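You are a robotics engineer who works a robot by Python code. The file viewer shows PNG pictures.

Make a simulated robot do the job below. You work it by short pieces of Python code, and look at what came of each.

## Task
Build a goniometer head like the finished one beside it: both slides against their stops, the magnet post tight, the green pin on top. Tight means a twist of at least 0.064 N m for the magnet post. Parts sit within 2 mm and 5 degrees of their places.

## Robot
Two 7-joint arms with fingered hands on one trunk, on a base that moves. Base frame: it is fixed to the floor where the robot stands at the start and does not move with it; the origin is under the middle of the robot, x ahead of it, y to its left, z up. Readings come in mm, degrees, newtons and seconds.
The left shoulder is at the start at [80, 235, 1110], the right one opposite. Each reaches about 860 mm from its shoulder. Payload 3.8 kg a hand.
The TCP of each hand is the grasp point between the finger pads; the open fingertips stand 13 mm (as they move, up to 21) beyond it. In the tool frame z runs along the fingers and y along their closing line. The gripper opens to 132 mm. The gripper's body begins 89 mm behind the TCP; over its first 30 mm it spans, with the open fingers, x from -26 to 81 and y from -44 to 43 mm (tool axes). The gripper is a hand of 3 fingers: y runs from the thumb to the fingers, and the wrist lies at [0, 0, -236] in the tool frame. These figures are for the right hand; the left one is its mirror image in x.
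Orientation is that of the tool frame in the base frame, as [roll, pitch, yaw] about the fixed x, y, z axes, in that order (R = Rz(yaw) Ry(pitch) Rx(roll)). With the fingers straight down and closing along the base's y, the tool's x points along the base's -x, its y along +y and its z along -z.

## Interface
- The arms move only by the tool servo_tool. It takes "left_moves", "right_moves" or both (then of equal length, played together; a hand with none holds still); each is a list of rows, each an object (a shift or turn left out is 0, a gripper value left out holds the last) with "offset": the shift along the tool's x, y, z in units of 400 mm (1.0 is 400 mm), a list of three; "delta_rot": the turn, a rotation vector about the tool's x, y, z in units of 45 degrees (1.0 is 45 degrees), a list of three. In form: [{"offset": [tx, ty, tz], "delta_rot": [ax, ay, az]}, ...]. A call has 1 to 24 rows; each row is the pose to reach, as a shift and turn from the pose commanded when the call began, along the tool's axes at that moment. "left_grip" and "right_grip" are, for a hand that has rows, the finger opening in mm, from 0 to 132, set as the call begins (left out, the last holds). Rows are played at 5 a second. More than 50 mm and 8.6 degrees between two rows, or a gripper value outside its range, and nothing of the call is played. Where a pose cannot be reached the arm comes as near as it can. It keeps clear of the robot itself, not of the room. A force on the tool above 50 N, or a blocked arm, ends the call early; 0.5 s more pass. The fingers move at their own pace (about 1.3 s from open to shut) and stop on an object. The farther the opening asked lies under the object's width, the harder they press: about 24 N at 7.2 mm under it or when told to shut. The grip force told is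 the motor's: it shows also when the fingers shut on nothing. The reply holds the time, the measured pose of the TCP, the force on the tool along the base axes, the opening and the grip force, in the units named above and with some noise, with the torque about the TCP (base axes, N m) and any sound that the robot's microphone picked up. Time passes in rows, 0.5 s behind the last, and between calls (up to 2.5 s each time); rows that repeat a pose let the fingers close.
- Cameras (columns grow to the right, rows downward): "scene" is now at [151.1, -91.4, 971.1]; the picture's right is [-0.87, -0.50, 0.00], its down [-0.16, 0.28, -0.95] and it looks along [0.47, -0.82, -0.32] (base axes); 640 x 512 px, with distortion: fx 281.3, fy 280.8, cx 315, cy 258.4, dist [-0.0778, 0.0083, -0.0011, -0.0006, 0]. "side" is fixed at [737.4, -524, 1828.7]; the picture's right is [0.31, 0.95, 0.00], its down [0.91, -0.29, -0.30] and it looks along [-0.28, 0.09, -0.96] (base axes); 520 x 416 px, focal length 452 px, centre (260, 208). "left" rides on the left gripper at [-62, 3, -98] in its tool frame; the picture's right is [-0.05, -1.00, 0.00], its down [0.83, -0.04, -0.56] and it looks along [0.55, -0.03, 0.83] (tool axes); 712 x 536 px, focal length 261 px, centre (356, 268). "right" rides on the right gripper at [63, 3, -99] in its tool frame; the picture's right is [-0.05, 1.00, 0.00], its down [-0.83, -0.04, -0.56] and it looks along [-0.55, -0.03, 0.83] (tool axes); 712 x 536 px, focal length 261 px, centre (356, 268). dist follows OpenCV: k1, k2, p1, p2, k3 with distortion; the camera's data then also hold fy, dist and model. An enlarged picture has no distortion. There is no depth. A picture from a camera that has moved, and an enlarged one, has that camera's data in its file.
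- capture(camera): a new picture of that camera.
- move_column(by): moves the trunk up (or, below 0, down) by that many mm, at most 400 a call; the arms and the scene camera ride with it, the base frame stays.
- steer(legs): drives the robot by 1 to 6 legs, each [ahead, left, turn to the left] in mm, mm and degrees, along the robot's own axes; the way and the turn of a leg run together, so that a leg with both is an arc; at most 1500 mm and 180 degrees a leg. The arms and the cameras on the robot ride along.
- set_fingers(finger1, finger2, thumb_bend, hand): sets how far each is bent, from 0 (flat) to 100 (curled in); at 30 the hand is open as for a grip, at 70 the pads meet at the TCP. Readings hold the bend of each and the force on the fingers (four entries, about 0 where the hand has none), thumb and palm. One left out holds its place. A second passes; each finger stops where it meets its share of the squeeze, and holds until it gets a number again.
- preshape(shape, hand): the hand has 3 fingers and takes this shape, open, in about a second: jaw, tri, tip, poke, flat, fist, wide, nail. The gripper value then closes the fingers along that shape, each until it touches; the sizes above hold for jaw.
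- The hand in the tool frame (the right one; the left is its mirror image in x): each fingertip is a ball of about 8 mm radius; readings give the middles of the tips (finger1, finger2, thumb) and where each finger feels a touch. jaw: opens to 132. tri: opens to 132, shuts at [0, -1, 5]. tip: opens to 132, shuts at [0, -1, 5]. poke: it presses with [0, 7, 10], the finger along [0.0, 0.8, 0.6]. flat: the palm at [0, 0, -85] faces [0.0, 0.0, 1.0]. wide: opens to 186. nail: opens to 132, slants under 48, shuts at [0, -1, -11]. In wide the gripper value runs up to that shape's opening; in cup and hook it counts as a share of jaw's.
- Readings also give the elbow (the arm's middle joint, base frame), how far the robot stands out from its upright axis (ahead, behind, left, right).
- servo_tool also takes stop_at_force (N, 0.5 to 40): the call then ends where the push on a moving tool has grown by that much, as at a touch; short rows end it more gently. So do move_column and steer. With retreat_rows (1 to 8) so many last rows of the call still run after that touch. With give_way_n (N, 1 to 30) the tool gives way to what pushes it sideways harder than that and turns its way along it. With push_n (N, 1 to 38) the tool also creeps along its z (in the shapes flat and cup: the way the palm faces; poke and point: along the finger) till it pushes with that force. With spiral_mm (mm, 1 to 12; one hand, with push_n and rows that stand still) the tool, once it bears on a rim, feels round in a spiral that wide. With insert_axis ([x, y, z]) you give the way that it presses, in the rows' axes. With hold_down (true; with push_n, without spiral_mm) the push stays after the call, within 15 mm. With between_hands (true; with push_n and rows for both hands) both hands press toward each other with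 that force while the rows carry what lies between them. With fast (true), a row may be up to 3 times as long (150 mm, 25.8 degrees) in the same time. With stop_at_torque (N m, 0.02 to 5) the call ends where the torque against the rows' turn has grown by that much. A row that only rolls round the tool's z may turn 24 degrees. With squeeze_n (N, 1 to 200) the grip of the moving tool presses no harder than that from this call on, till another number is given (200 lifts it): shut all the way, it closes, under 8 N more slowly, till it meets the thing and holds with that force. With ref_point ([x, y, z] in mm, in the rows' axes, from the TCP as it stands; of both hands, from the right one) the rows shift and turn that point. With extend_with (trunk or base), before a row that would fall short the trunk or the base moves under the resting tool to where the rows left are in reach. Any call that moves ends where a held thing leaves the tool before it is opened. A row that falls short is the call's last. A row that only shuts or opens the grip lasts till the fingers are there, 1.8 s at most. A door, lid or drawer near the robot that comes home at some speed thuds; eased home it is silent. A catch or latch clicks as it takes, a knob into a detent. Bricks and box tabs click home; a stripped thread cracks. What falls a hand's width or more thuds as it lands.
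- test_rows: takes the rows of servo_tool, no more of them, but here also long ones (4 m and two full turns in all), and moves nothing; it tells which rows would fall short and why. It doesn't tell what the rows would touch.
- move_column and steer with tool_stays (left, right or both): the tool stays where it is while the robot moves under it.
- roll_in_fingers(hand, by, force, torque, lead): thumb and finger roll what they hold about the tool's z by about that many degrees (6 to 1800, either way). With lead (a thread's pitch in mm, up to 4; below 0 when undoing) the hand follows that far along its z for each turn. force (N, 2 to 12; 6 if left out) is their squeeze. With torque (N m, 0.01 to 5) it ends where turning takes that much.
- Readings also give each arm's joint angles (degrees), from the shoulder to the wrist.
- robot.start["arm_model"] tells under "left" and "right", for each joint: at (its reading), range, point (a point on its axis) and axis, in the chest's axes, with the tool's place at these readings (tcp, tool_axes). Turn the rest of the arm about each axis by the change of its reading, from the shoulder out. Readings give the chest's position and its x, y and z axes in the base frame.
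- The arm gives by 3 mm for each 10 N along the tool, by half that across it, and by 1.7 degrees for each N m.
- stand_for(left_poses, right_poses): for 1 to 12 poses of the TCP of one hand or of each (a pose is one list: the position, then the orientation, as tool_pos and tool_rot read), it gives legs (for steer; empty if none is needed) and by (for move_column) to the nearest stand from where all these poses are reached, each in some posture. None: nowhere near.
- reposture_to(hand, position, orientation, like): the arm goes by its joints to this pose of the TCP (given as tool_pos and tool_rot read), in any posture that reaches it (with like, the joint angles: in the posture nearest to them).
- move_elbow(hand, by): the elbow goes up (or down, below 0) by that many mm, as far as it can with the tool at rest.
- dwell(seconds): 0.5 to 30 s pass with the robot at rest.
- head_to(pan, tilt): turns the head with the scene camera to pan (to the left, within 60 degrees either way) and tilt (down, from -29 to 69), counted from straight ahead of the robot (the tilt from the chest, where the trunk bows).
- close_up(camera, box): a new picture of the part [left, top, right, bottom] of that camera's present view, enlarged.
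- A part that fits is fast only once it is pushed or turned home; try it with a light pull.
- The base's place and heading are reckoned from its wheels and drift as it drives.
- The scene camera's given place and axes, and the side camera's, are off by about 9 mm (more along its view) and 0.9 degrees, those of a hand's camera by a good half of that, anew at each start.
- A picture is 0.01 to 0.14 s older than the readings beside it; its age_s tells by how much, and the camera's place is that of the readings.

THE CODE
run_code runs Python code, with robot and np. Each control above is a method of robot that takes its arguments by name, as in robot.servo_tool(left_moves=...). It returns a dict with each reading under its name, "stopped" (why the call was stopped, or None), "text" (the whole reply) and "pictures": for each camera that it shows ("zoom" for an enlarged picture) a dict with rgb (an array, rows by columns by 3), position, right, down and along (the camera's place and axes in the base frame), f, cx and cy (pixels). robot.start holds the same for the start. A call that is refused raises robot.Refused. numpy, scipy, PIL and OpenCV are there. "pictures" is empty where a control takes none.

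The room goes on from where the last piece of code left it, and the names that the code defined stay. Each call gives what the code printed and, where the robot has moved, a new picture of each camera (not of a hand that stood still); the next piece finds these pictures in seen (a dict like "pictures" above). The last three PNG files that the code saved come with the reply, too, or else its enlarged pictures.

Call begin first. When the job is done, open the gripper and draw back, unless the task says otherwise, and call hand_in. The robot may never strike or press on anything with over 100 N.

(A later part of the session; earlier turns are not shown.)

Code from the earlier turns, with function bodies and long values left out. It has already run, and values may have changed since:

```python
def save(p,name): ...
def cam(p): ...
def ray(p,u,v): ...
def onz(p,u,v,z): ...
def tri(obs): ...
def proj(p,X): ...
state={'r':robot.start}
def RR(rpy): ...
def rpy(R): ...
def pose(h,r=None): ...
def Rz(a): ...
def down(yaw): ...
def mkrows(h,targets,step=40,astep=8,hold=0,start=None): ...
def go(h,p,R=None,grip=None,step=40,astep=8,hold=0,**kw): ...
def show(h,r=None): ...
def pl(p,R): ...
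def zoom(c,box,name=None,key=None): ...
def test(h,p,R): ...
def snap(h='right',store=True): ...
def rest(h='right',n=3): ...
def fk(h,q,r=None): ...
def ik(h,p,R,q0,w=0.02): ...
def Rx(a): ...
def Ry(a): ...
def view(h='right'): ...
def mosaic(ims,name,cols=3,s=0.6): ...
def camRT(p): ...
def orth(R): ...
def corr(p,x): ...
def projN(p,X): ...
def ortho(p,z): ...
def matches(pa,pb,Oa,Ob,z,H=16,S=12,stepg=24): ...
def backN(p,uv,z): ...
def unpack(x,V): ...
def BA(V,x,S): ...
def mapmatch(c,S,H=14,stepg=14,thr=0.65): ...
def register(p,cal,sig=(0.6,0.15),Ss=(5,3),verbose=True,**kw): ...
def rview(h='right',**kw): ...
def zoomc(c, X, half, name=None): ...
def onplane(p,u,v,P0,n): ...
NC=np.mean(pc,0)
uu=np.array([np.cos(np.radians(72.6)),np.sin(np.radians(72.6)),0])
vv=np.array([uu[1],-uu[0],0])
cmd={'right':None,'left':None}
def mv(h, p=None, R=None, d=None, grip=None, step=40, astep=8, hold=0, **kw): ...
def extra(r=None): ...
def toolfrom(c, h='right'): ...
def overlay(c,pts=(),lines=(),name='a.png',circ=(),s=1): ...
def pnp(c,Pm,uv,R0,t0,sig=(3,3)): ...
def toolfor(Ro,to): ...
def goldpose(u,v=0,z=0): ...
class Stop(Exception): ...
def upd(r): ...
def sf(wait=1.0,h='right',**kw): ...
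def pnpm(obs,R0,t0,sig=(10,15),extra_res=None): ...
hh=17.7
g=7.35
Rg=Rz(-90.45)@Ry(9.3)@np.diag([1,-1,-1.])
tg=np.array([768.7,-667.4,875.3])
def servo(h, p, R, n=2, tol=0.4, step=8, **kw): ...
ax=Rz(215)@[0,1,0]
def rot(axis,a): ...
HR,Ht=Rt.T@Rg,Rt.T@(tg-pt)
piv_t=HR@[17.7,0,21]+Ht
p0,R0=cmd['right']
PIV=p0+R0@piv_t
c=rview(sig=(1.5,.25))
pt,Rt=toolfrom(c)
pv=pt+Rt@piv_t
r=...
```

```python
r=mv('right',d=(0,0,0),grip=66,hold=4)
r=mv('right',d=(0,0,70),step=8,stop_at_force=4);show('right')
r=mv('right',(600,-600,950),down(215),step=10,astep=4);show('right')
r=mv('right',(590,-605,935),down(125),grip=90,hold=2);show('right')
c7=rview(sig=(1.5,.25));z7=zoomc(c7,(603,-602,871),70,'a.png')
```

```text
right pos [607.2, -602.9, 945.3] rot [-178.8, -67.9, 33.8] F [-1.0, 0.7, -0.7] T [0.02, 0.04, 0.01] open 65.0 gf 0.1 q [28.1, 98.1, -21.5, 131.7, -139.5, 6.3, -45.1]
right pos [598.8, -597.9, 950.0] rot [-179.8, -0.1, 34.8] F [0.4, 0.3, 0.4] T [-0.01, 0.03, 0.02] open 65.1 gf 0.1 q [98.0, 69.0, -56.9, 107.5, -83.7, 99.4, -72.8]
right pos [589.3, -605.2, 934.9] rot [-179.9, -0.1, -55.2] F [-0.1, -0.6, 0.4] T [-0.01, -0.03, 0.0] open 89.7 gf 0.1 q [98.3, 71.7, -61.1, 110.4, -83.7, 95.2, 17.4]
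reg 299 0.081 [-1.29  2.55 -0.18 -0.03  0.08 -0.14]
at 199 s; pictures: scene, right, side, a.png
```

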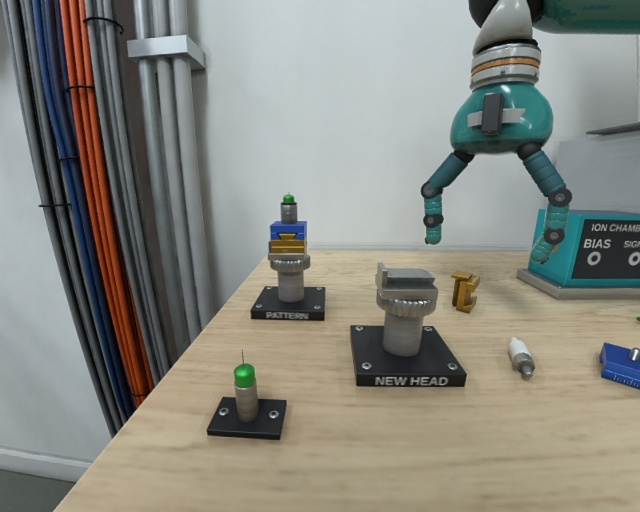

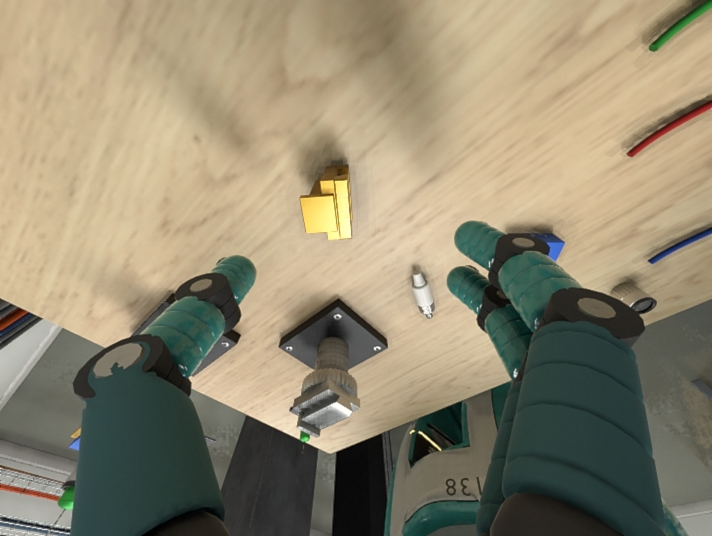

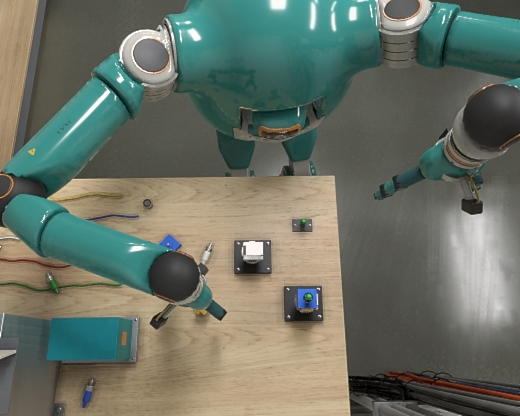

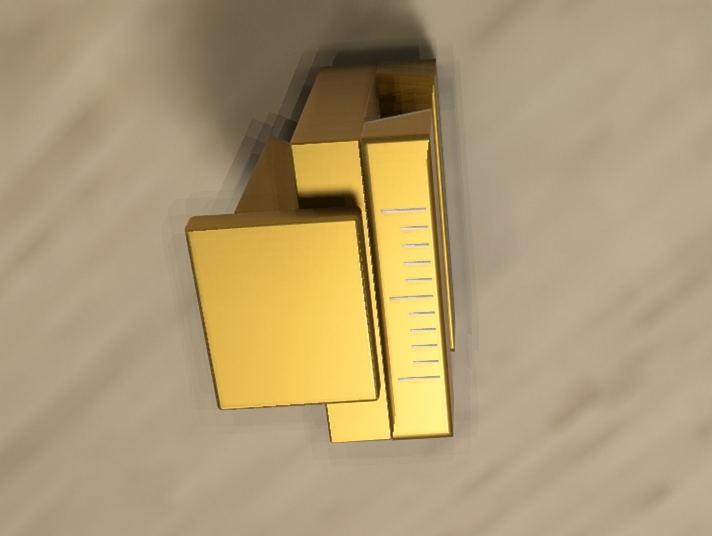

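```python
R0=np.array([[0,0,-1],Rz(125)@[1,0,0],Rz(35)@[1,0,0]]).T
o7=(z7,[(-hh,-hh,15.2),(-hh,-hh,.5),(-hh,hh,15.2),(-hh,hh,.5),(-21.5,-10.6,27.2),(-21.5,-10.6,8.3),(-21.5,10.6,27.2),(-21.5,10.6,8.3),(hh,-hh,15.2),(hh,-hh,.5)],
 [(292,144),(430,139),(331,442),(453,436),(188,231),(361,221),(220,409),(378,400),(320,66),(435,60)])
Rg,tg=pnpm([o7],R0,np.array([596,-608,869.]),sig=(10,2));print(tg,Rg.T)
ang=np.degrees(np.arctan2(Rg[1,2],Rg[0,2]));print(ang)
back=Rz(ang)@[1,0,0];Rp=down(ang+90);PV=np.r_[tg[:2],851.0]
th=np.array(state['r']['right_fingertips'][2]);print(th)
def thumb_at(b,hgt): return PV+b*back+[0,0,hgt]-Rp@th
mv('right',thumb_at(44,75),Rp,hold=1)
mv('right',thumb_at(44,37),Rp,step=8,hold=1,stop_at_force=3)
c=servo('right',thumb_at(42,36.3),Rp,n=1,tol=0.6)
off=cmd['right'][0]-toolfrom(c)[0];print(off)
rad=np.hypot(35.5,36.3);a0=np.degrees(np.arctan2(36.3,35.5))
tg_=[(thumb_at(b,36.3)+off,cmd['right'][1]) for b in (39,37,35.5)]+[(thumb_at(rad*np.cos(np.radians(a0+a)),rad*np.sin(np.radians(a0+a)))+off,cmd['right'][1]) for a in np.arange(2,42,2)]
r=upd(robot.servo_tool(right_moves=mkrows('right',tg_,start=cmd['right']),stop_at_force=4));cmd['right']=None if r['stopped'] else tg_[-1];show('right');extra()
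```

```text
pnp rms px 1.14 dx [-1.31 -1.84 -0.64 -0.4  -0.6   0.15]
[ 594.69 -609.84  868.36] [[ 0.01 -0.01 -1.  ]
 [-0.58  0.82 -0.01]
 [ 0.82  0.58  0.  ]]
35.147477809314644
[  0.1 -53.7   4.1]
err [-1.21 -4.17 -1.85] [0.01 0.1  0.1 ]
err [-0.16 -0.27  0.15] [-0.01  0.12  0.12]
[ 0.27 -3.29 -1.  ]
right pos [551.8, -641.0, 905.6] rot [-179.9, -0.1, -55.2] F [0.2, 0.5, 0.1] T [-0.04, 0.02, 0.01] open 90.0 gf 0.0 q [91.0, 80.4, -60.2, 118.0, -85.1, 90.2, 15.0]
  > right joints allow a turn about the tool's z of: [150.0, -180.0]
  > stops so far: 1
at 209 s; pictures: scene, right, side
```

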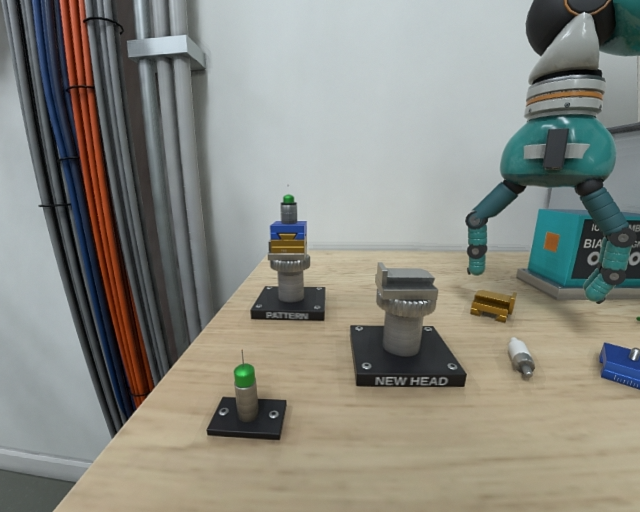

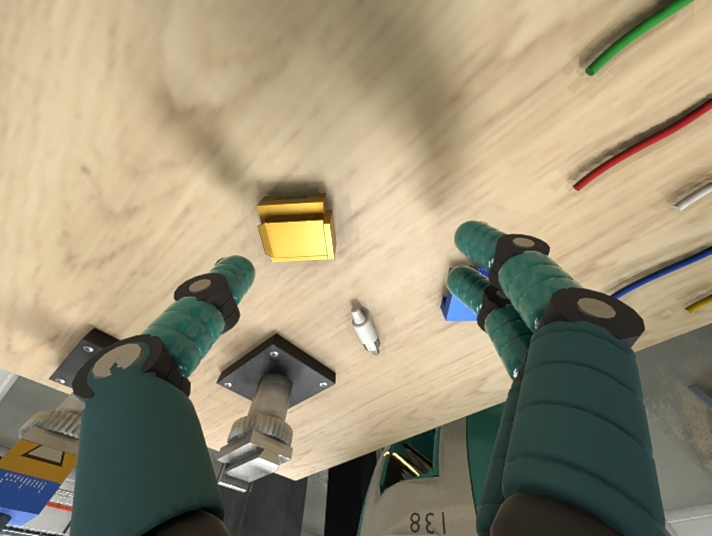

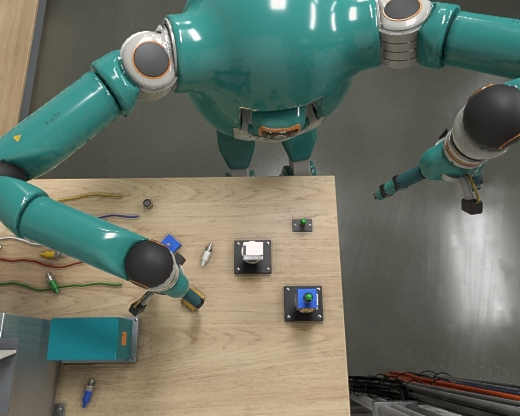

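```python
mv('right',(578,-625,915),down(125),grip=58,hold=3)
c8=rview(sig=(1.5,.25));z8=zoomc(c8,(578,-622,863),70,'a.png')
```

```text
reg 236 0.082 [-2.05  2.15  0.72  0.06  0.13 -0.09]
at 210 s; pictures: scene, right, side, a.png
```

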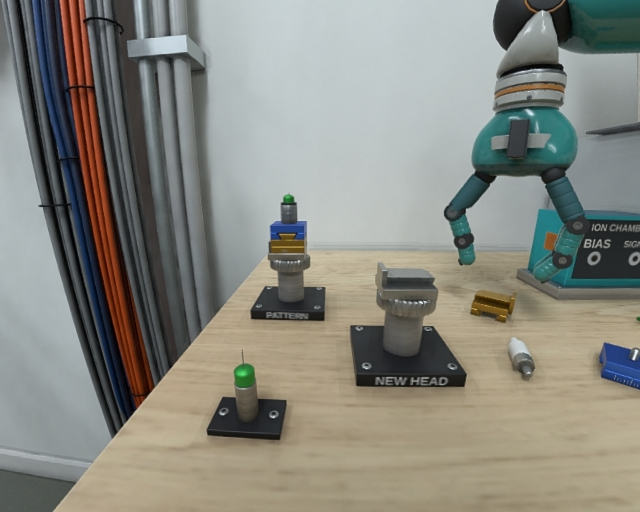

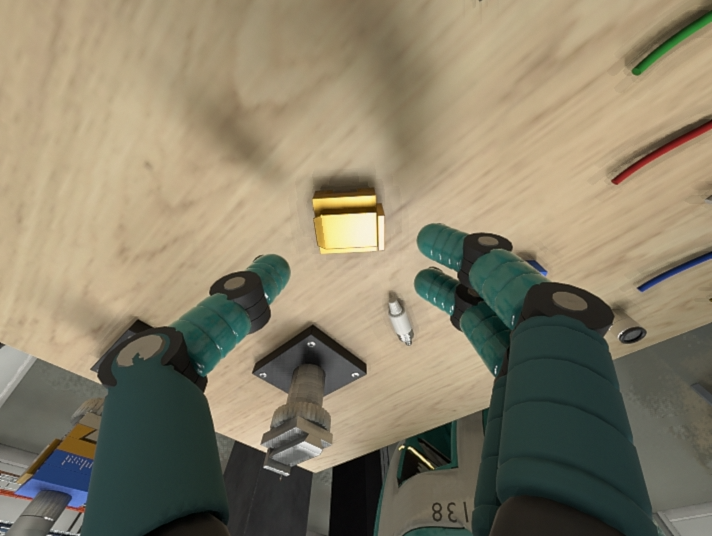

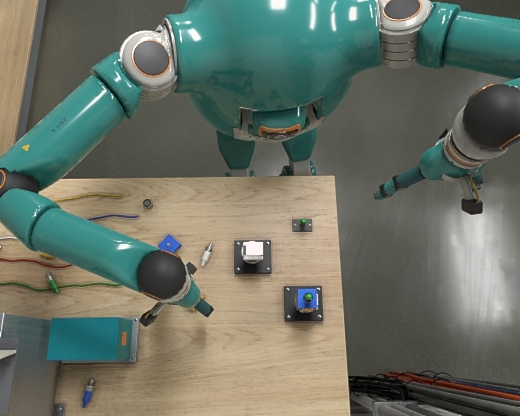

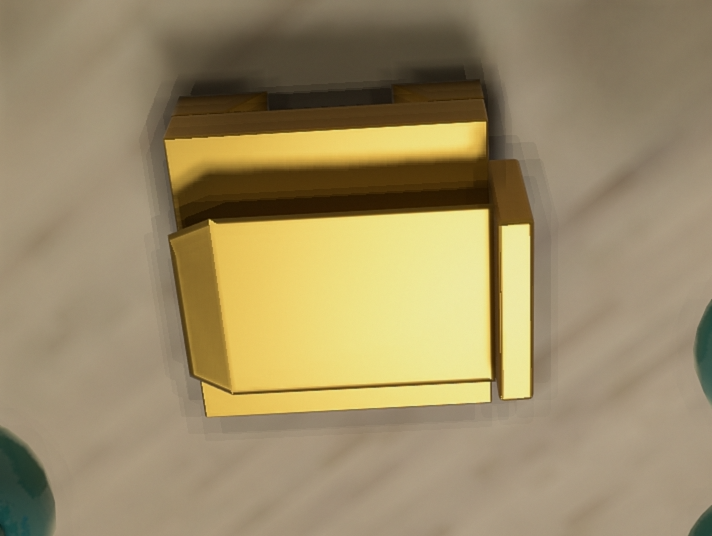

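```python
GM2=[(hh,-hh,15.2),(-hh,-hh,15.2),(hh,hh,15.2),(-hh,hh,15.2),(hh,-hh,.5),(-hh,-hh,.5),(g,-hh,.5),(-g,-hh,.5),(12.8,-10.85,22),(12.8,10.85,22),(17.7,-8.8,21),(17.7,8.8,21),(-21.5,-10.6,27.2),(-18.1,-10.6,27.2),(-21.5,10.6,27.2),(-18.1,10.6,27.2)]
uv=[(165,139),(486,121),(206,416),(491,402),(179,97),(480,80),(267,92),(393,85),(210,220),(232,393),(169,236),(190,376),(532,223),(500,224),(532,398),(501,399)]
Rg,tg=pnpm([(z8,GM2,uv)],Rz(35),np.array([580,-620,851.]),sig=(10,3));print(tg,rpy(Rg))
gy=rpy(Rg)[2];Rg=Rz(gy);tg[2]=851.0
Rp=down(gy+90);gp=tg+Rg@[-2.0,0,14.0+4.7]
servo('right',gp+[0,0,30],Rp,n=1)
r=mv('right',d=(0,0,-29.5),step=8,hold=1,stop_at_force=4)
c=servo('right',gp,Rp,n=2,tol=0.6)
mv('right',d=(0,0,0),grip=44,hold=4)
r=mv('right',d=(0,0,0),grip=34,hold=5);show('right');print(r['right_fingertips'],r['right_finger forces'])
c9=rview(sig=(1.5,.25));pt,Rt=toolfrom(c9)
for t in r['right_fingertips']: print(Rg.T@(pt+Rt@np.array(t)-tg))
z9=zoomc(c9,gp,70);overlay(z9,pts=[Rg@P+tg for P in GM2],name='a.png')
HR,Ht=Rt.T@Rg,Rt.T@(tg-pt)
BOX=[285,205,425,311]
ims=[zoom('right',BOX)['rgb']]
r=mv('right',d=(0,0,7),hold=2);show('right');print(r['right_fingertips'],r['right_finger forces'])
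ims.append(zoom('right',BOX)['rgb'])
for a in (190,252.6):
    r=mv('right',R=down(a),astep=4,hold=1);print(r['right_fingertips'],r['right_finger forces'],r['right_wrist_force'])
    ims.append(zoom('right',BOX)['rgb'])
mosaic(ims,'b.png',2,0.7)
```

```text
pnp rms px 0.83 dx [-0.06 -0.78 -0.13 -0.08 -0.16  0.07]
[ 579.94 -620.78  850.87] [-0.16 -0.09 35.07]
err [  1.38   0.73 -15.07] [0.01 0.1  0.04]
err [-0.1   0.3  -0.07] [0.   0.11 0.02]
err [-0.45 -0.82 -1.22] [0.01 0.12 0.03]
err [-0.08  0.16 -0.24] [-0.12 -0.36  0.04]
right pos [579.0, -625.3, 869.0] rot [179.8, 0.3, -55.1] F [-0.3, 0.4, -0.5] T [0.0, 0.03, 0.01] open 35.0 gf 4.8 q [89.4, 73.4, -62.4, 112.5, -89.8, 89.0, 15.1]
[[11.6, 25.5, 4.7], [-12.5, 25.9, 5.0], [-0.6, -27.4, 3.9]] [2.7, 3.1, 0.0, 0.0, 5.1, 0.0]
reg 125 0.095 [-1.09  1.16  0.75 -0.05  0.1  -0.1 ]
[-27.48 -11.69  14.38]
[-27.87  12.41  14.21]
[25.43  0.49 15.03]
right pos [579.2, -624.7, 875.3] rot [179.8, 0.3, -55.1] F [0.7, 0.4, -0.9] T [-0.02, -0.02, -0.01] open 35.3 gf 4.8 q [90.9, 74.0, -63.4, 112.6, -88.8, 88.8, 15.1]
[[11.6, 25.5, 4.7], [-12.5, 25.9, 5.0], [-0.5, -27.2, 4.3]] [1.8, 2.2, 0.0, 0.1, 4.1, 0.0]
[[11.6, 25.5, 4.7], [-12.5, 25.9, 5.0], [-0.5, -27.2, 4.3]] [2.0, 2.2, 0.0, 0.1, 4.1, 0.0] [0.2, -0.7, -2.1]
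[[11.6, 25.5, 4.7], [-12.5, 25.9, 5.0], [-0.5, -27.2, 4.3]] [1.9, 2.1, 0.0, 0.0, 4.2, 0.1] [0.2, -0.3, -1.3]
at 228 s; pictures: scene, right, side, a.png, b.png
```

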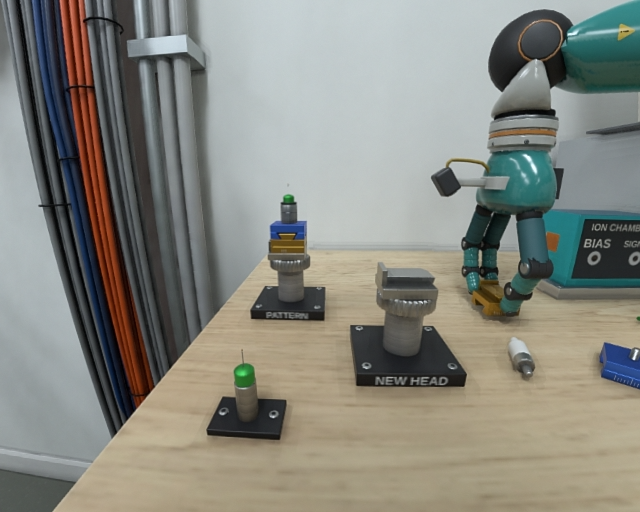

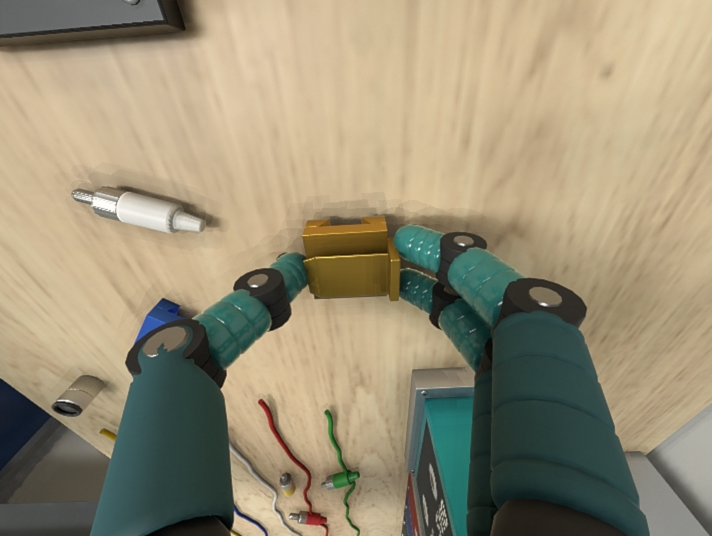

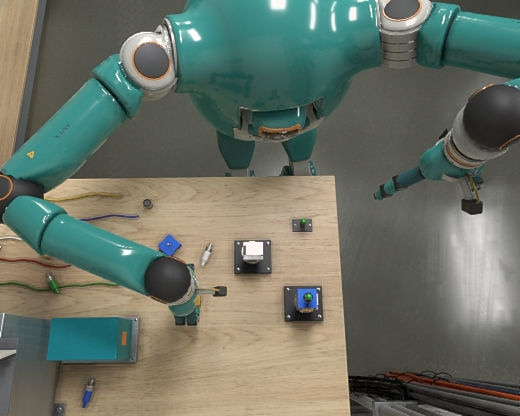

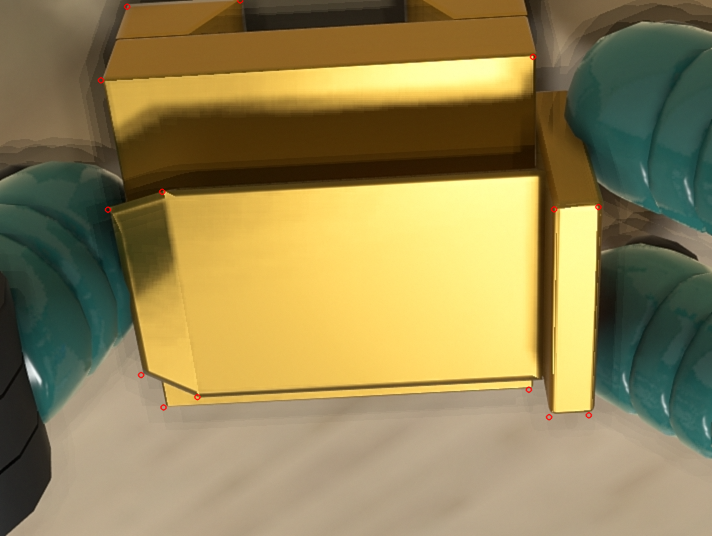

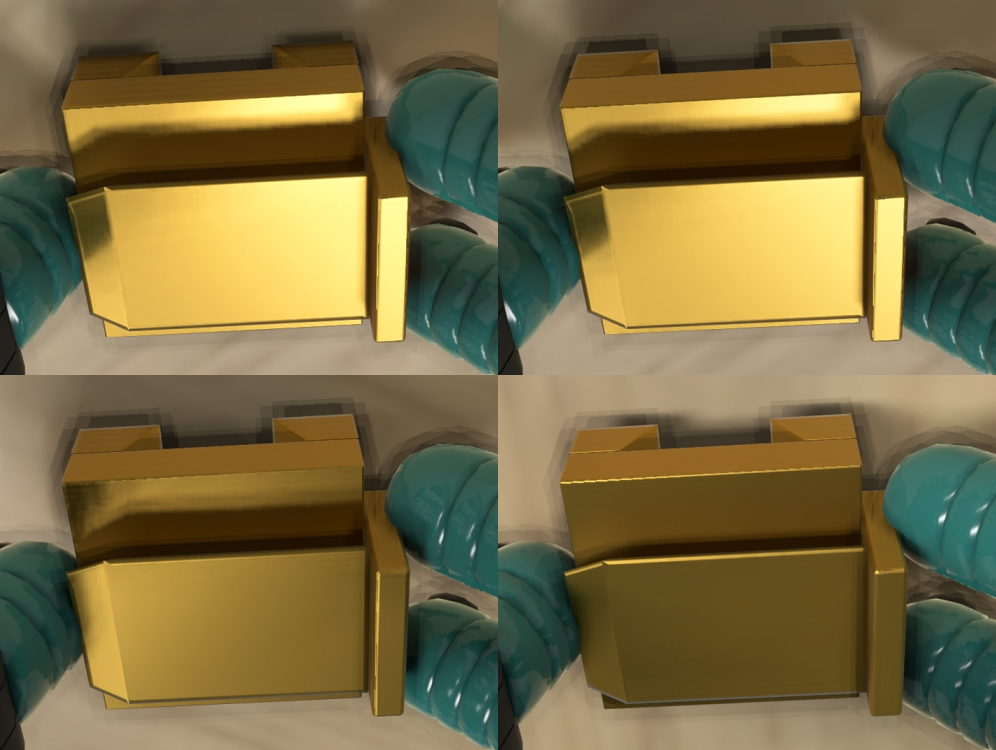

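```python
p,R=toolfor(*goldpose(-19.5-18-8,0,1.2));print(p,rpy(R))
r=mv('right',(cmd['right'][0][0],cmd['right'][0][1],p[2]+2),step=8,hold=1);print(r['right_fingertips'],r['right_finger forces'])
r=mv('right',p-10*uu+[0,0,0],R,step=7,hold=1);print(r['right_fingertips'],r['right_finger forces'])
c=servo('right',p,R,n=2,tol=0.5,step=3,stop_at_force=3);show('right')
z10=zoomc(c,NC-30*uu+[0,0,5],115,'a.png');c10=c
zoom('scene',[370,225,490,321],'b.png');
```

```text
[ 521.9  -516.9   941.16] [179.77   0.3   72.58]
[[11.6, 25.5, 4.7], [-12.5, 25.9, 5.0], [-0.5, -27.2, 4.3]] [2.0, 2.2, 0.1, 0.0, 4.1, 0.0]
[[11.6, 25.5, 4.7], [-12.0, 26.3, 4.6], [0.1, -27.0, 4.2]] [1.9, 3.2, 0.0, 0.0, 5.3, 0.0]
err [ 3.07  6.44 -1.29] [-0.37 -0.02  0.35]
err [ 0.22 -0.26 -0.22] [ 0.12 -0.15 -0.15]
right pos [521.9, -517.9, 941.0] rot [179.9, 0.5, 72.7] F [0.7, -1.3, -1.0] T [0.01, 0.03, 0.02] open 36.5 gf 7.2 q [103.4, 65.3, -61.1, 125.6, -80.4, 96.2, -87.8]
at 236 s; pictures: scene, right, side, a.png, b.png
```

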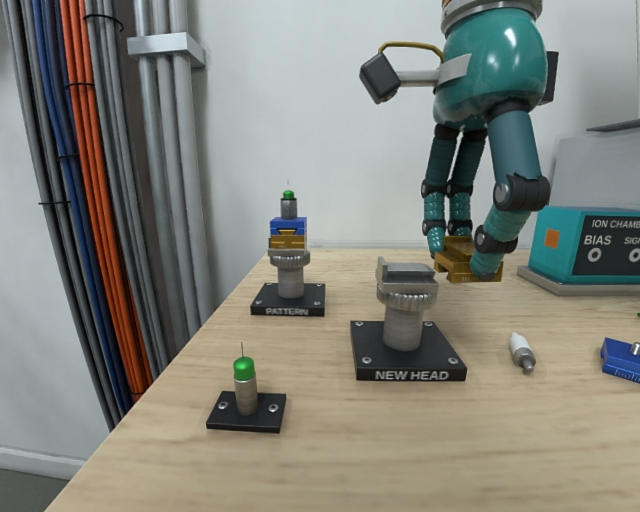

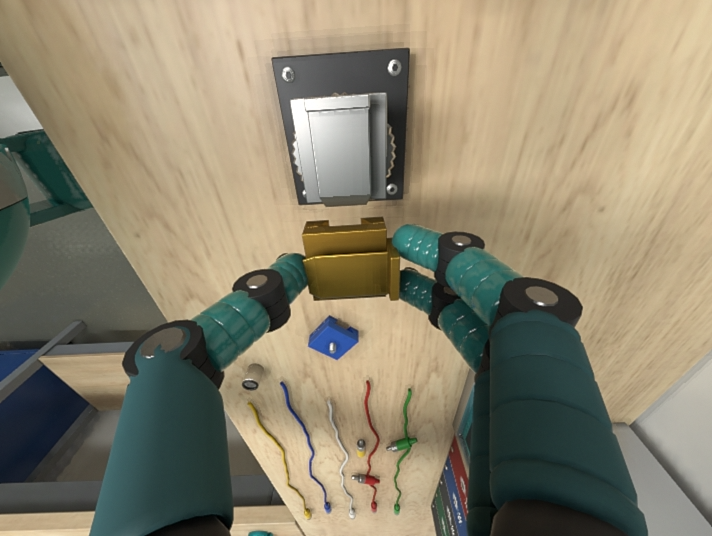

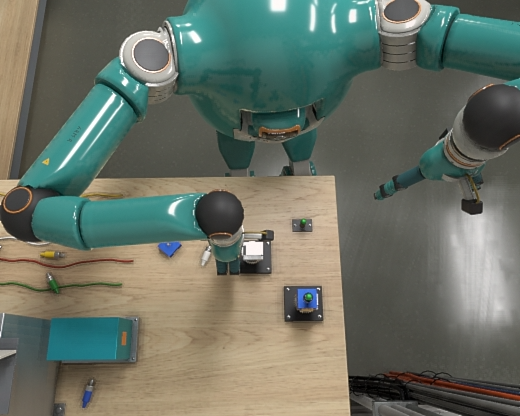

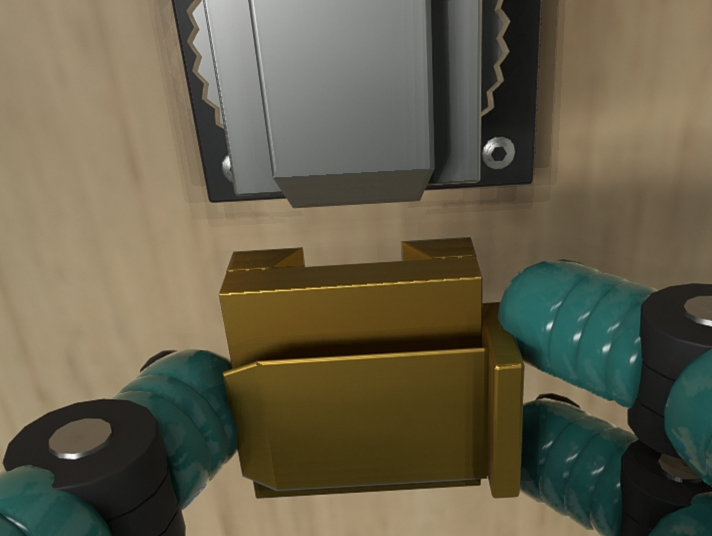

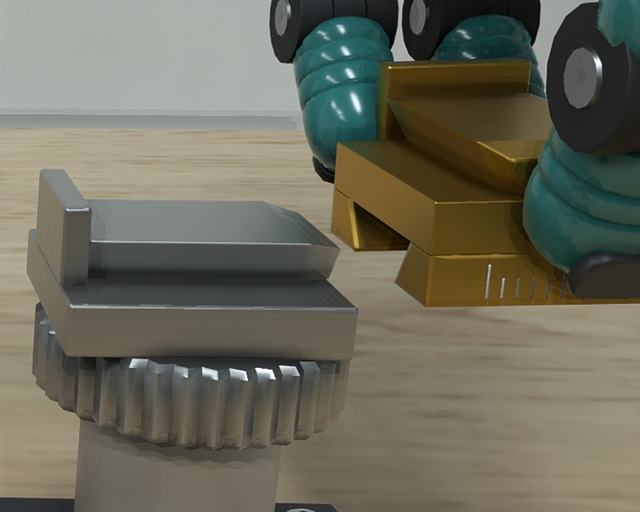

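```python
zs10=zoom('scene',[370,225,490,321])
# base frame: x=u, y=-v, z up, origin platform top centre
RB=Rz(72.6)
BM={'pon':(-19.4,17.7,0),'pof':(-19.4,-17.7,0),'psn':(19.5,17.7,0),'psf':(19.5,-17.7,0),'rn':(-14.45,10.7,7.05),'rf':(-14.45,-10.7,7.05),'tn':(-19.6,8.75,6.1),'tf':(-19.6,-8.75,6.1),
 'sfn':(16.45,10.7,12.2),'sff':(16.45,-10.7,12.2),'sbn':(19.8,10.7,12.2),'sbf':(19.8,-10.7,12.2)}
def rel(Ra,ta,Rb,tb): return Ra.T@(tb-ta),rpy(Ra.T@Rb)
pt,Rt=toolfrom(c10)
uv=[(220,294),(481,277),(256,498),(480,486),(233,252),(470,238),(302,248),(402,242),(258,362),(275,489),(224,374),(243,477),(522,364),(495,365),(519,496),(493,497)]
Rg,tg=pnpm([(z10,GM2,uv)],Rt@HR,pt+Rt@Ht,sig=(0.5,1))
Rb,tb=pnpm([(z10,[BM[k] for k in ['pon','pof','rn','rf','tn','tf']],[(234,195),(479,181),(274,177),(431,169),(292,208),(420,200)])],RB,NC,sig=(0.3,0.2))
print('hand cam',rel(Rb,tb,Rg,tg))
Rb2,tb2=pnpm([(zs10,[BM[k] for k in ['pon','psn','psf','sfn','sbn','sbf','sff','tn','rf']],[(357,308),(71,308),(29,230),(90,207),(66,207),(40,170),(63,169),(340,249),(268,202)])],RB,NC,sig=(12,1))
Rg2,tg2=pnpm([(zs10,[(hh,-hh,.5),(hh,-hh,15.2),(-hh,-hh,15.2),(-hh,-hh,.5),(-g,-hh,.5),(g,-hh,.5),(17.7,-8.8,21)],[(427,305),(435,203),(337,143),(331,232),(355,249),(395,281),(508,160)])],Rb2@Rb.T@Rg,tb2+Rb2@Rb.T@(tg-tb),sig=(0.5,1))
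print('scene cam',rel(Rb2,tb2,Rg2,tg2))
```

```text
pnp rms px 1.07 dx [-0.35 -0.32 -0.43 -1.66  1.46  0.17]
pnp rms px 1.27 dx [ 0.53 -0.46  0.05  0.03  0.02  0.08]
hand cam (array([-45.5 ,   1.27,   0.95]), array([ 2.2 , -0.99, 90.23]))
pnp rms px 1.94 dx [ 1.99 -3.97 -6.87 -0.27 -0.06 -0.21]
pnp rms px 0.94 dx [ 0.13 -0.13  0.07  0.01 -0.34 -0.04]
scene cam (array([-45.58,   1.1 ,   1.03]), array([ 2.09, -0.67, 90.19]))
at 236 s; pictures: 329_zoom.png
```

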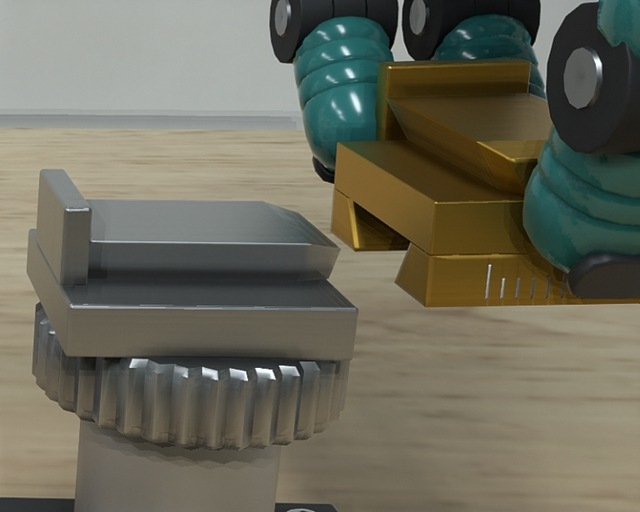

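```python
def correct(h,Rcur,tcur,Rdes,tdes,**kw):
    # move the hand so a held part goes from (Rcur,tcur) to (Rdes,tdes)
    p0,R0=cmd[h];dR=Rdes@Rcur.T;pv=state['pt']
    dp=(tdes+dR@(pv-tcur))-pv
    return mv(h,d=dp,R=dR@R0,**kw)
state['pt']=pt
Rcur=Rb@RR([2.1,-0.8,90.2]);tcur=tb+Rb@[-45.5,1.2,1.0]
r=correct('right',Rcur,tcur,Rb@Rz(90),tb+Rb@[-39.5,0,0.9],step=2,hold=2,stop_at_force=2.5);show('right');print(r['right_finger forces'])
c11=rview(sig=(1.5,.25));z11=zoomc(c11,NC-28*uu+[0,0,5],90,'a.png')
zs11=zoom('scene',[375,235,482,321],'b.png')
```

```text
right pos [524.7, -514.0, 940.0] rot [179.1, -1.4, 72.7] F [0.3, -0.6, -1.9] T [-0.02, 0.0, -0.01] open 36.5 gf 7.0 q [102.8, 65.6, -60.4, 126.0, -81.1, 94.7, -87.8]
[2.7, 3.6, 0.1, 0.0, 6.2, 0.0]
reg 248 0.151 [-0.4  -0.66  0.21  0.03 -0.12 -0.1 ]
at 237 s; pictures: scene, right, side, a.png, b.png
```

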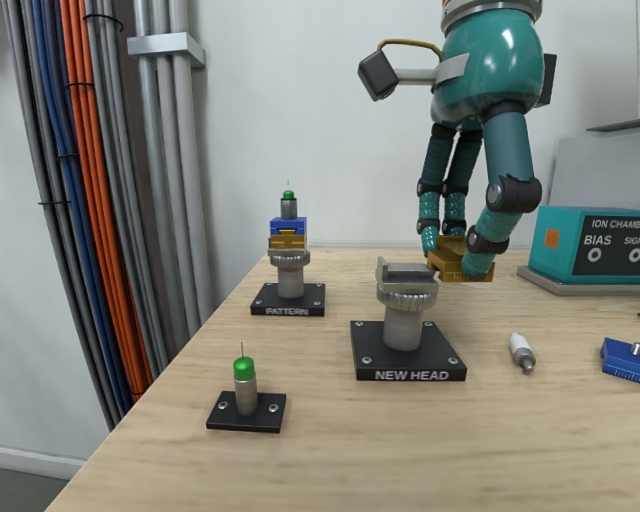

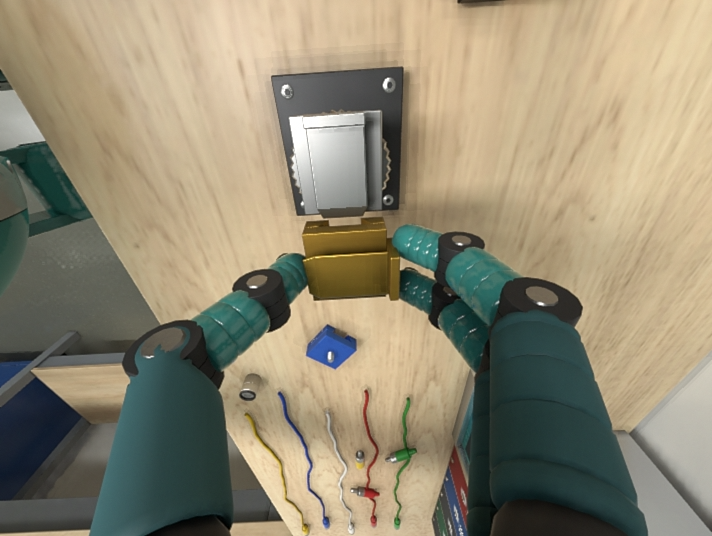

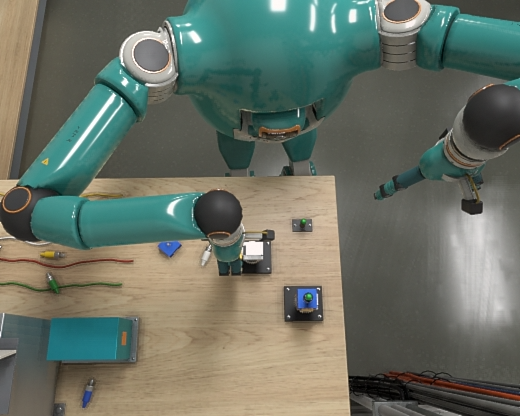

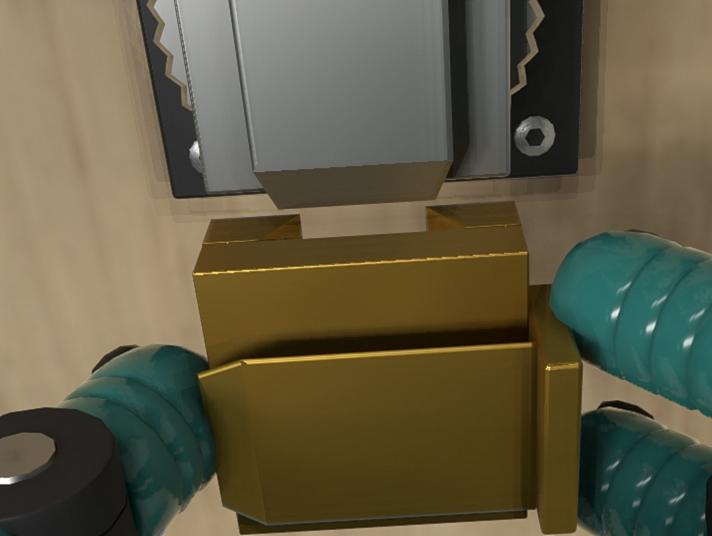

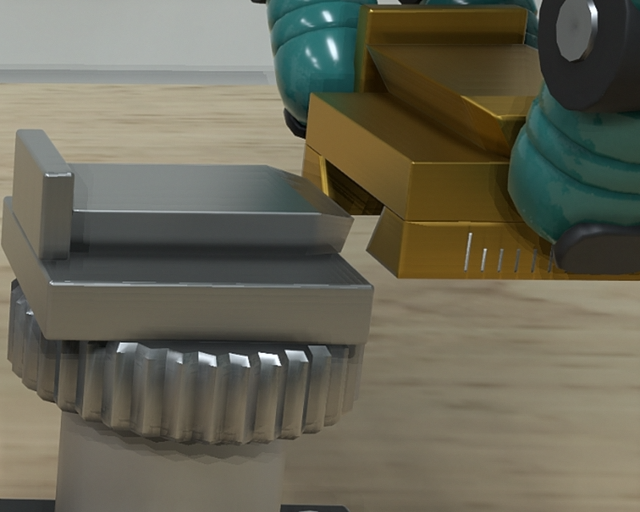

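```python
def Fuv(r=None):
    F=np.array((r or state['r'])['right_wrist_force']);return np.array([F@uu,F@vv,F[2]])
r=mv('right',d=7*uu,step=1,hold=2,stop_at_force=3);print(Fuv(),r['right_finger forces'])
if not r['stopped']:
    r=mv('right',d=6*uu+[0,0,-0.6],step=1,hold=2,stop_at_force=3);print(Fuv(),r['right_finger forces'])
show('right')
c11=rview(sig=(1.5,.25));z11=zoomc(c11,NC-18*uu+[0,0,5],90,'a.png')
zs11=zoom('scene',[375,235,482,321],'b.png')
```

```text
[ 0.26 -0.19 -0.8 ] [2.6, 2.8, 0.0, 0.0, 5.7, 0.0]
[-0.43  0.97 -0.8 ] [2.9, 2.9, 0.0, 0.0, 5.8, 0.1]
right pos [529.4, -503.1, 939.0] rot [179.2, -1.4, 72.7] F [0.8, -0.7, -0.8] T [-0.03, 0.02, 0.02] open 35.7 gf 5.9 q [103.5, 63.1, -60.9, 125.0, -81.7, 95.0, -86.4]
reg 247 0.137 [ 0.09 -0.17 -2.37  0.02 -0.07 -0.14]
at 242 s; pictures: scene, right, side, a.png, b.png
```

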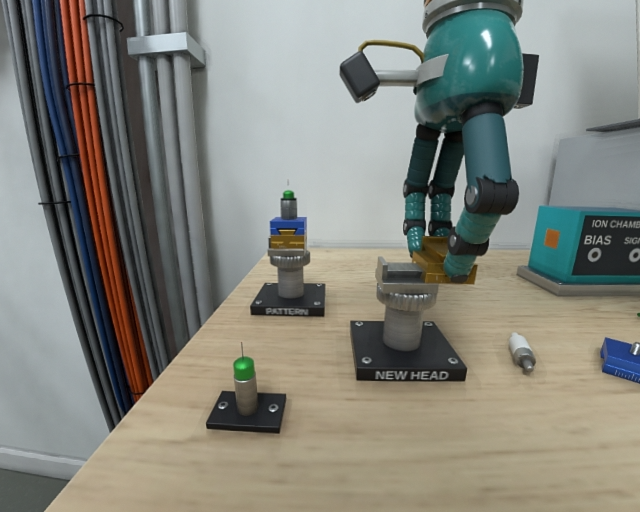

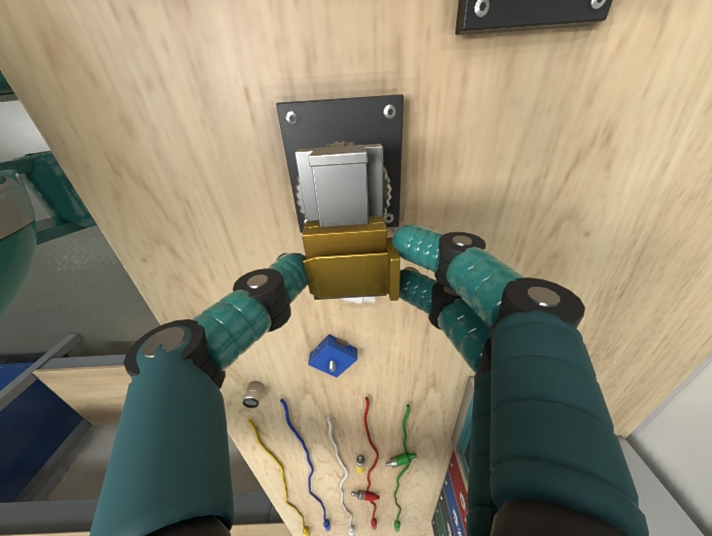

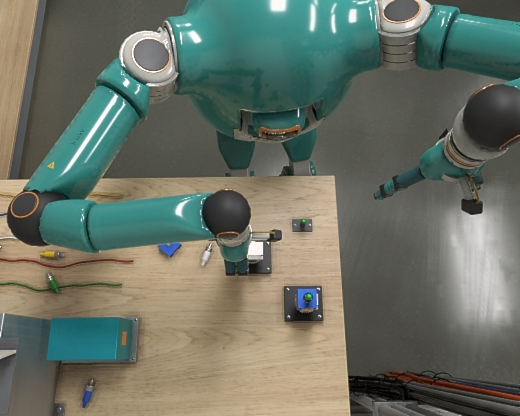

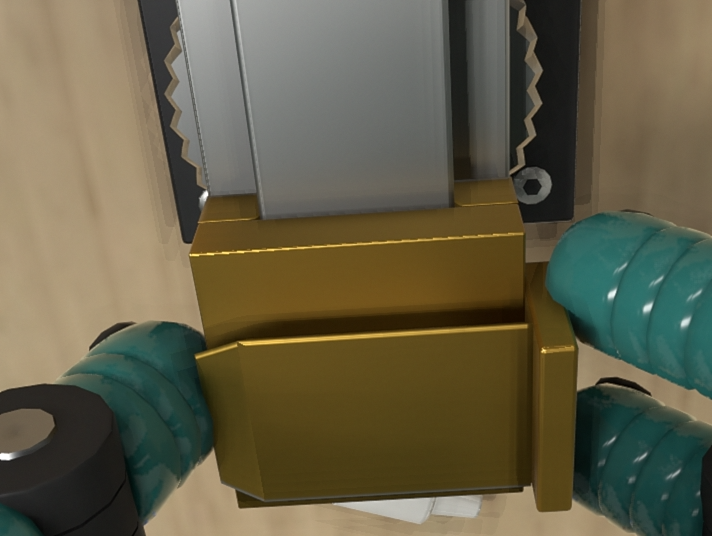

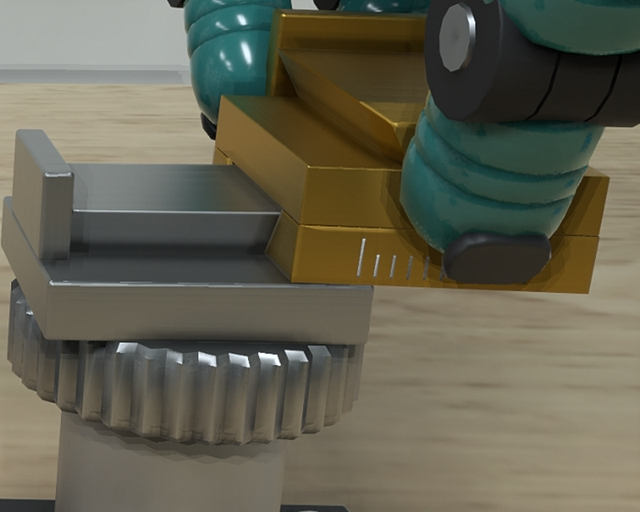

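```python
r=mv('right',d=12*uu,step=1.5,hold=2,stop_at_force=4);print(Fuv(),r['right_finger forces'],r['right_finger_force'])
if not r['stopped']:
    r=mv('right',d=10*uu,step=1.5,hold=2,stop_at_force=4);print(Fuv(),r['right_finger forces'],r['right_finger_force']);extra()
if not r['stopped']:
    r=mv('right',d=7*uu,step=0.7,hold=2,stop_at_force=4);print(Fuv(),r['right_finger forces'],r['right_finger_force']);extra()
show('right')
c11=rview(sig=(1.5,.25));z11=zoomc(c11,NC+5*uu+[0,0,10],90,'a.png')
zs11=zoom('scene',[355,225,462,311],'b.png')
```

```text
[ 0.05 -0.85  0.2 ] [2.8, 2.9, 0.1, 0.0, 6.0, 0.0] 6.3
[-0.57  0.18 -2.3 ] [2.7, 2.8, 0.0, 0.1, 5.9, 0.0] 6.1
  > right joints allow a turn about the tool's z of: [260.0, -80.0]
  > stops so far: 1
STOPPED: stopped in row 10 (right hand): the force on the tool changed by as much as was asked; the commanded pose now lies on the row's line, as far along as the tool got
[-1.77 -0.28  0.1 ] [2.7, 2.9, 0.0, 0.0, 5.9, 0.1] 6.2
  > right joints allow a turn about the tool's z of: [260.0, -80.0]
  > stops so far: 1
  > stopped in row 10 (right hand): the force on the tool changed by as much as was asked; the commanded pose now lies on the row's line, as far along as the tool got
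right pos [537.1, -476.9, 939.2] rot [179.0, -1.3, 72.7] F [-0.8, -1.6, 0.1] T [0.01, -0.01, 0.01] open 35.7 gf 6.2 q [105.0, 58.0, -61.8, 122.2, -82.6, 95.7, -84.1]
reg 279 0.17 [-0.19 -0.83 -1.44  0.01 -0.1  -0.04]
at 249 s; pictures: scene, right, side, a.png, b.png
```

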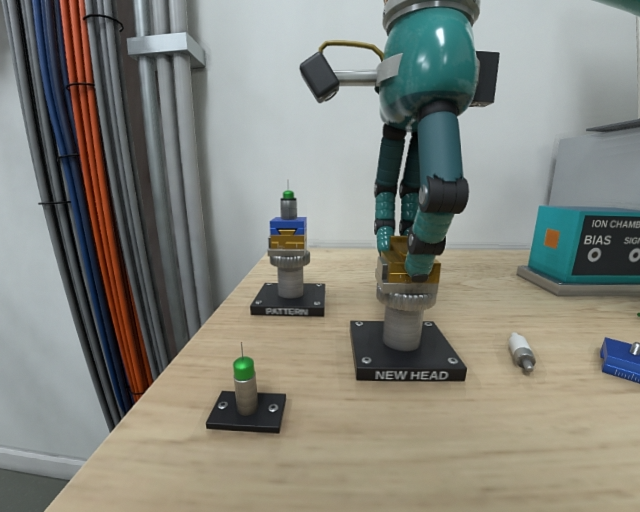

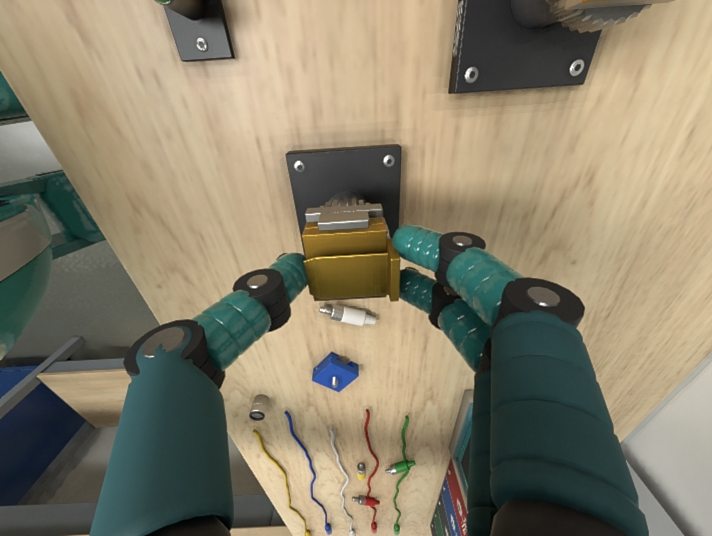

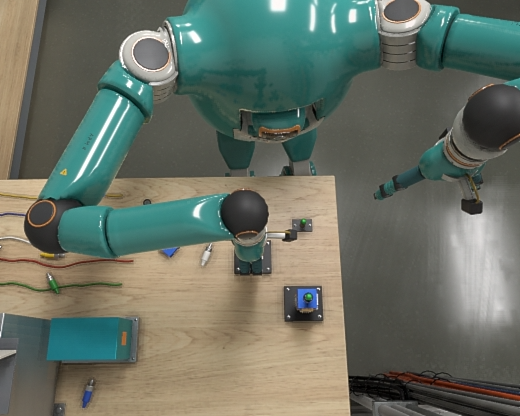

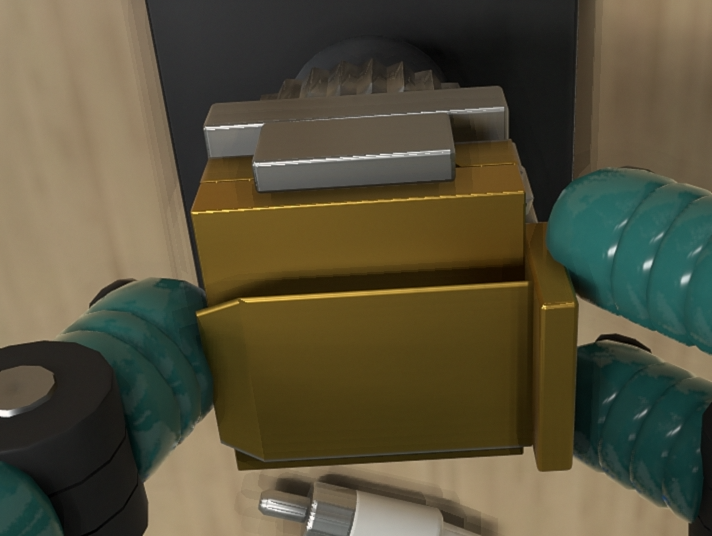

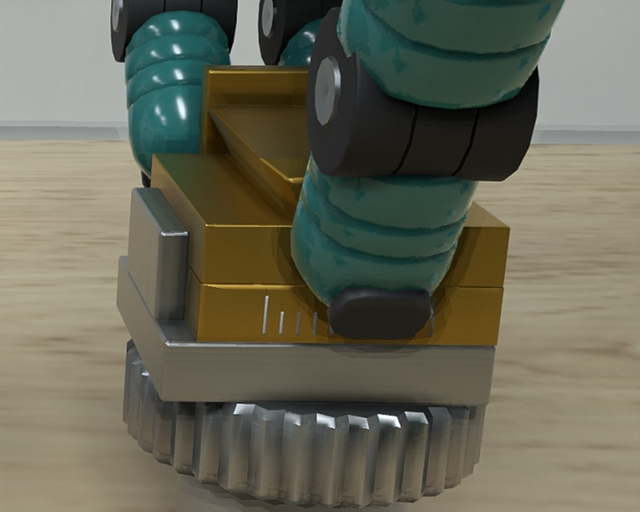

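```python
for i in range(2):
    r=mv('right',d=0.7*uu,step=0.35,hold=3);print(Fuv(),r['right_finger forces'],r['right_fingertips']);extra()
    if Fuv()[0]<-5: break
r=mv('right',d=(0,0,0),grip=56,hold=5);print(Fuv(),r['right_opening'])
r=mv('right',d=(0,0,50),step=8,hold=1)
c12=rview(sig=(1.5,.25));z12=zoomc(c12,NC+[0,0,10],62,'a.png')
zs12=zoom('scene',[355,225,462,311],'b.png')
zs12p=zoom('scene',[240,185,347,271],'c.png')
```

```text
[-2.94 -0.02 -0.7 ] [3.3, 3.9, 0.1, 0.0, 7.4, 0.1] [[12.1, 25.2, 4.5], [-12.6, 24.3, 5.0], [0.1, -27.0, 4.2]]
  > right joints allow a turn about the tool's z of: [260.0, -90.0]
  > stops so far: 1
[-3.97 -0.64 -1.4 ] [3.2, 3.9, 0.0, 0.0, 7.5, 0.0] [[12.1, 25.2, 4.5], [-12.6, 24.3, 5.0], [0.1, -27.0, 4.2]]
  > right joints allow a turn about the tool's z of: [260.0, -90.0]
  > stops so far: 1
[ 0.08 -0.76 -0.5 ] 55.8
reg 309 0.159 [ 0.06 -0.44 -0.68 -0.02 -0.12 -0.14]
at 258 s; pictures: scene, right, side, a.png, b.png, c.png
```

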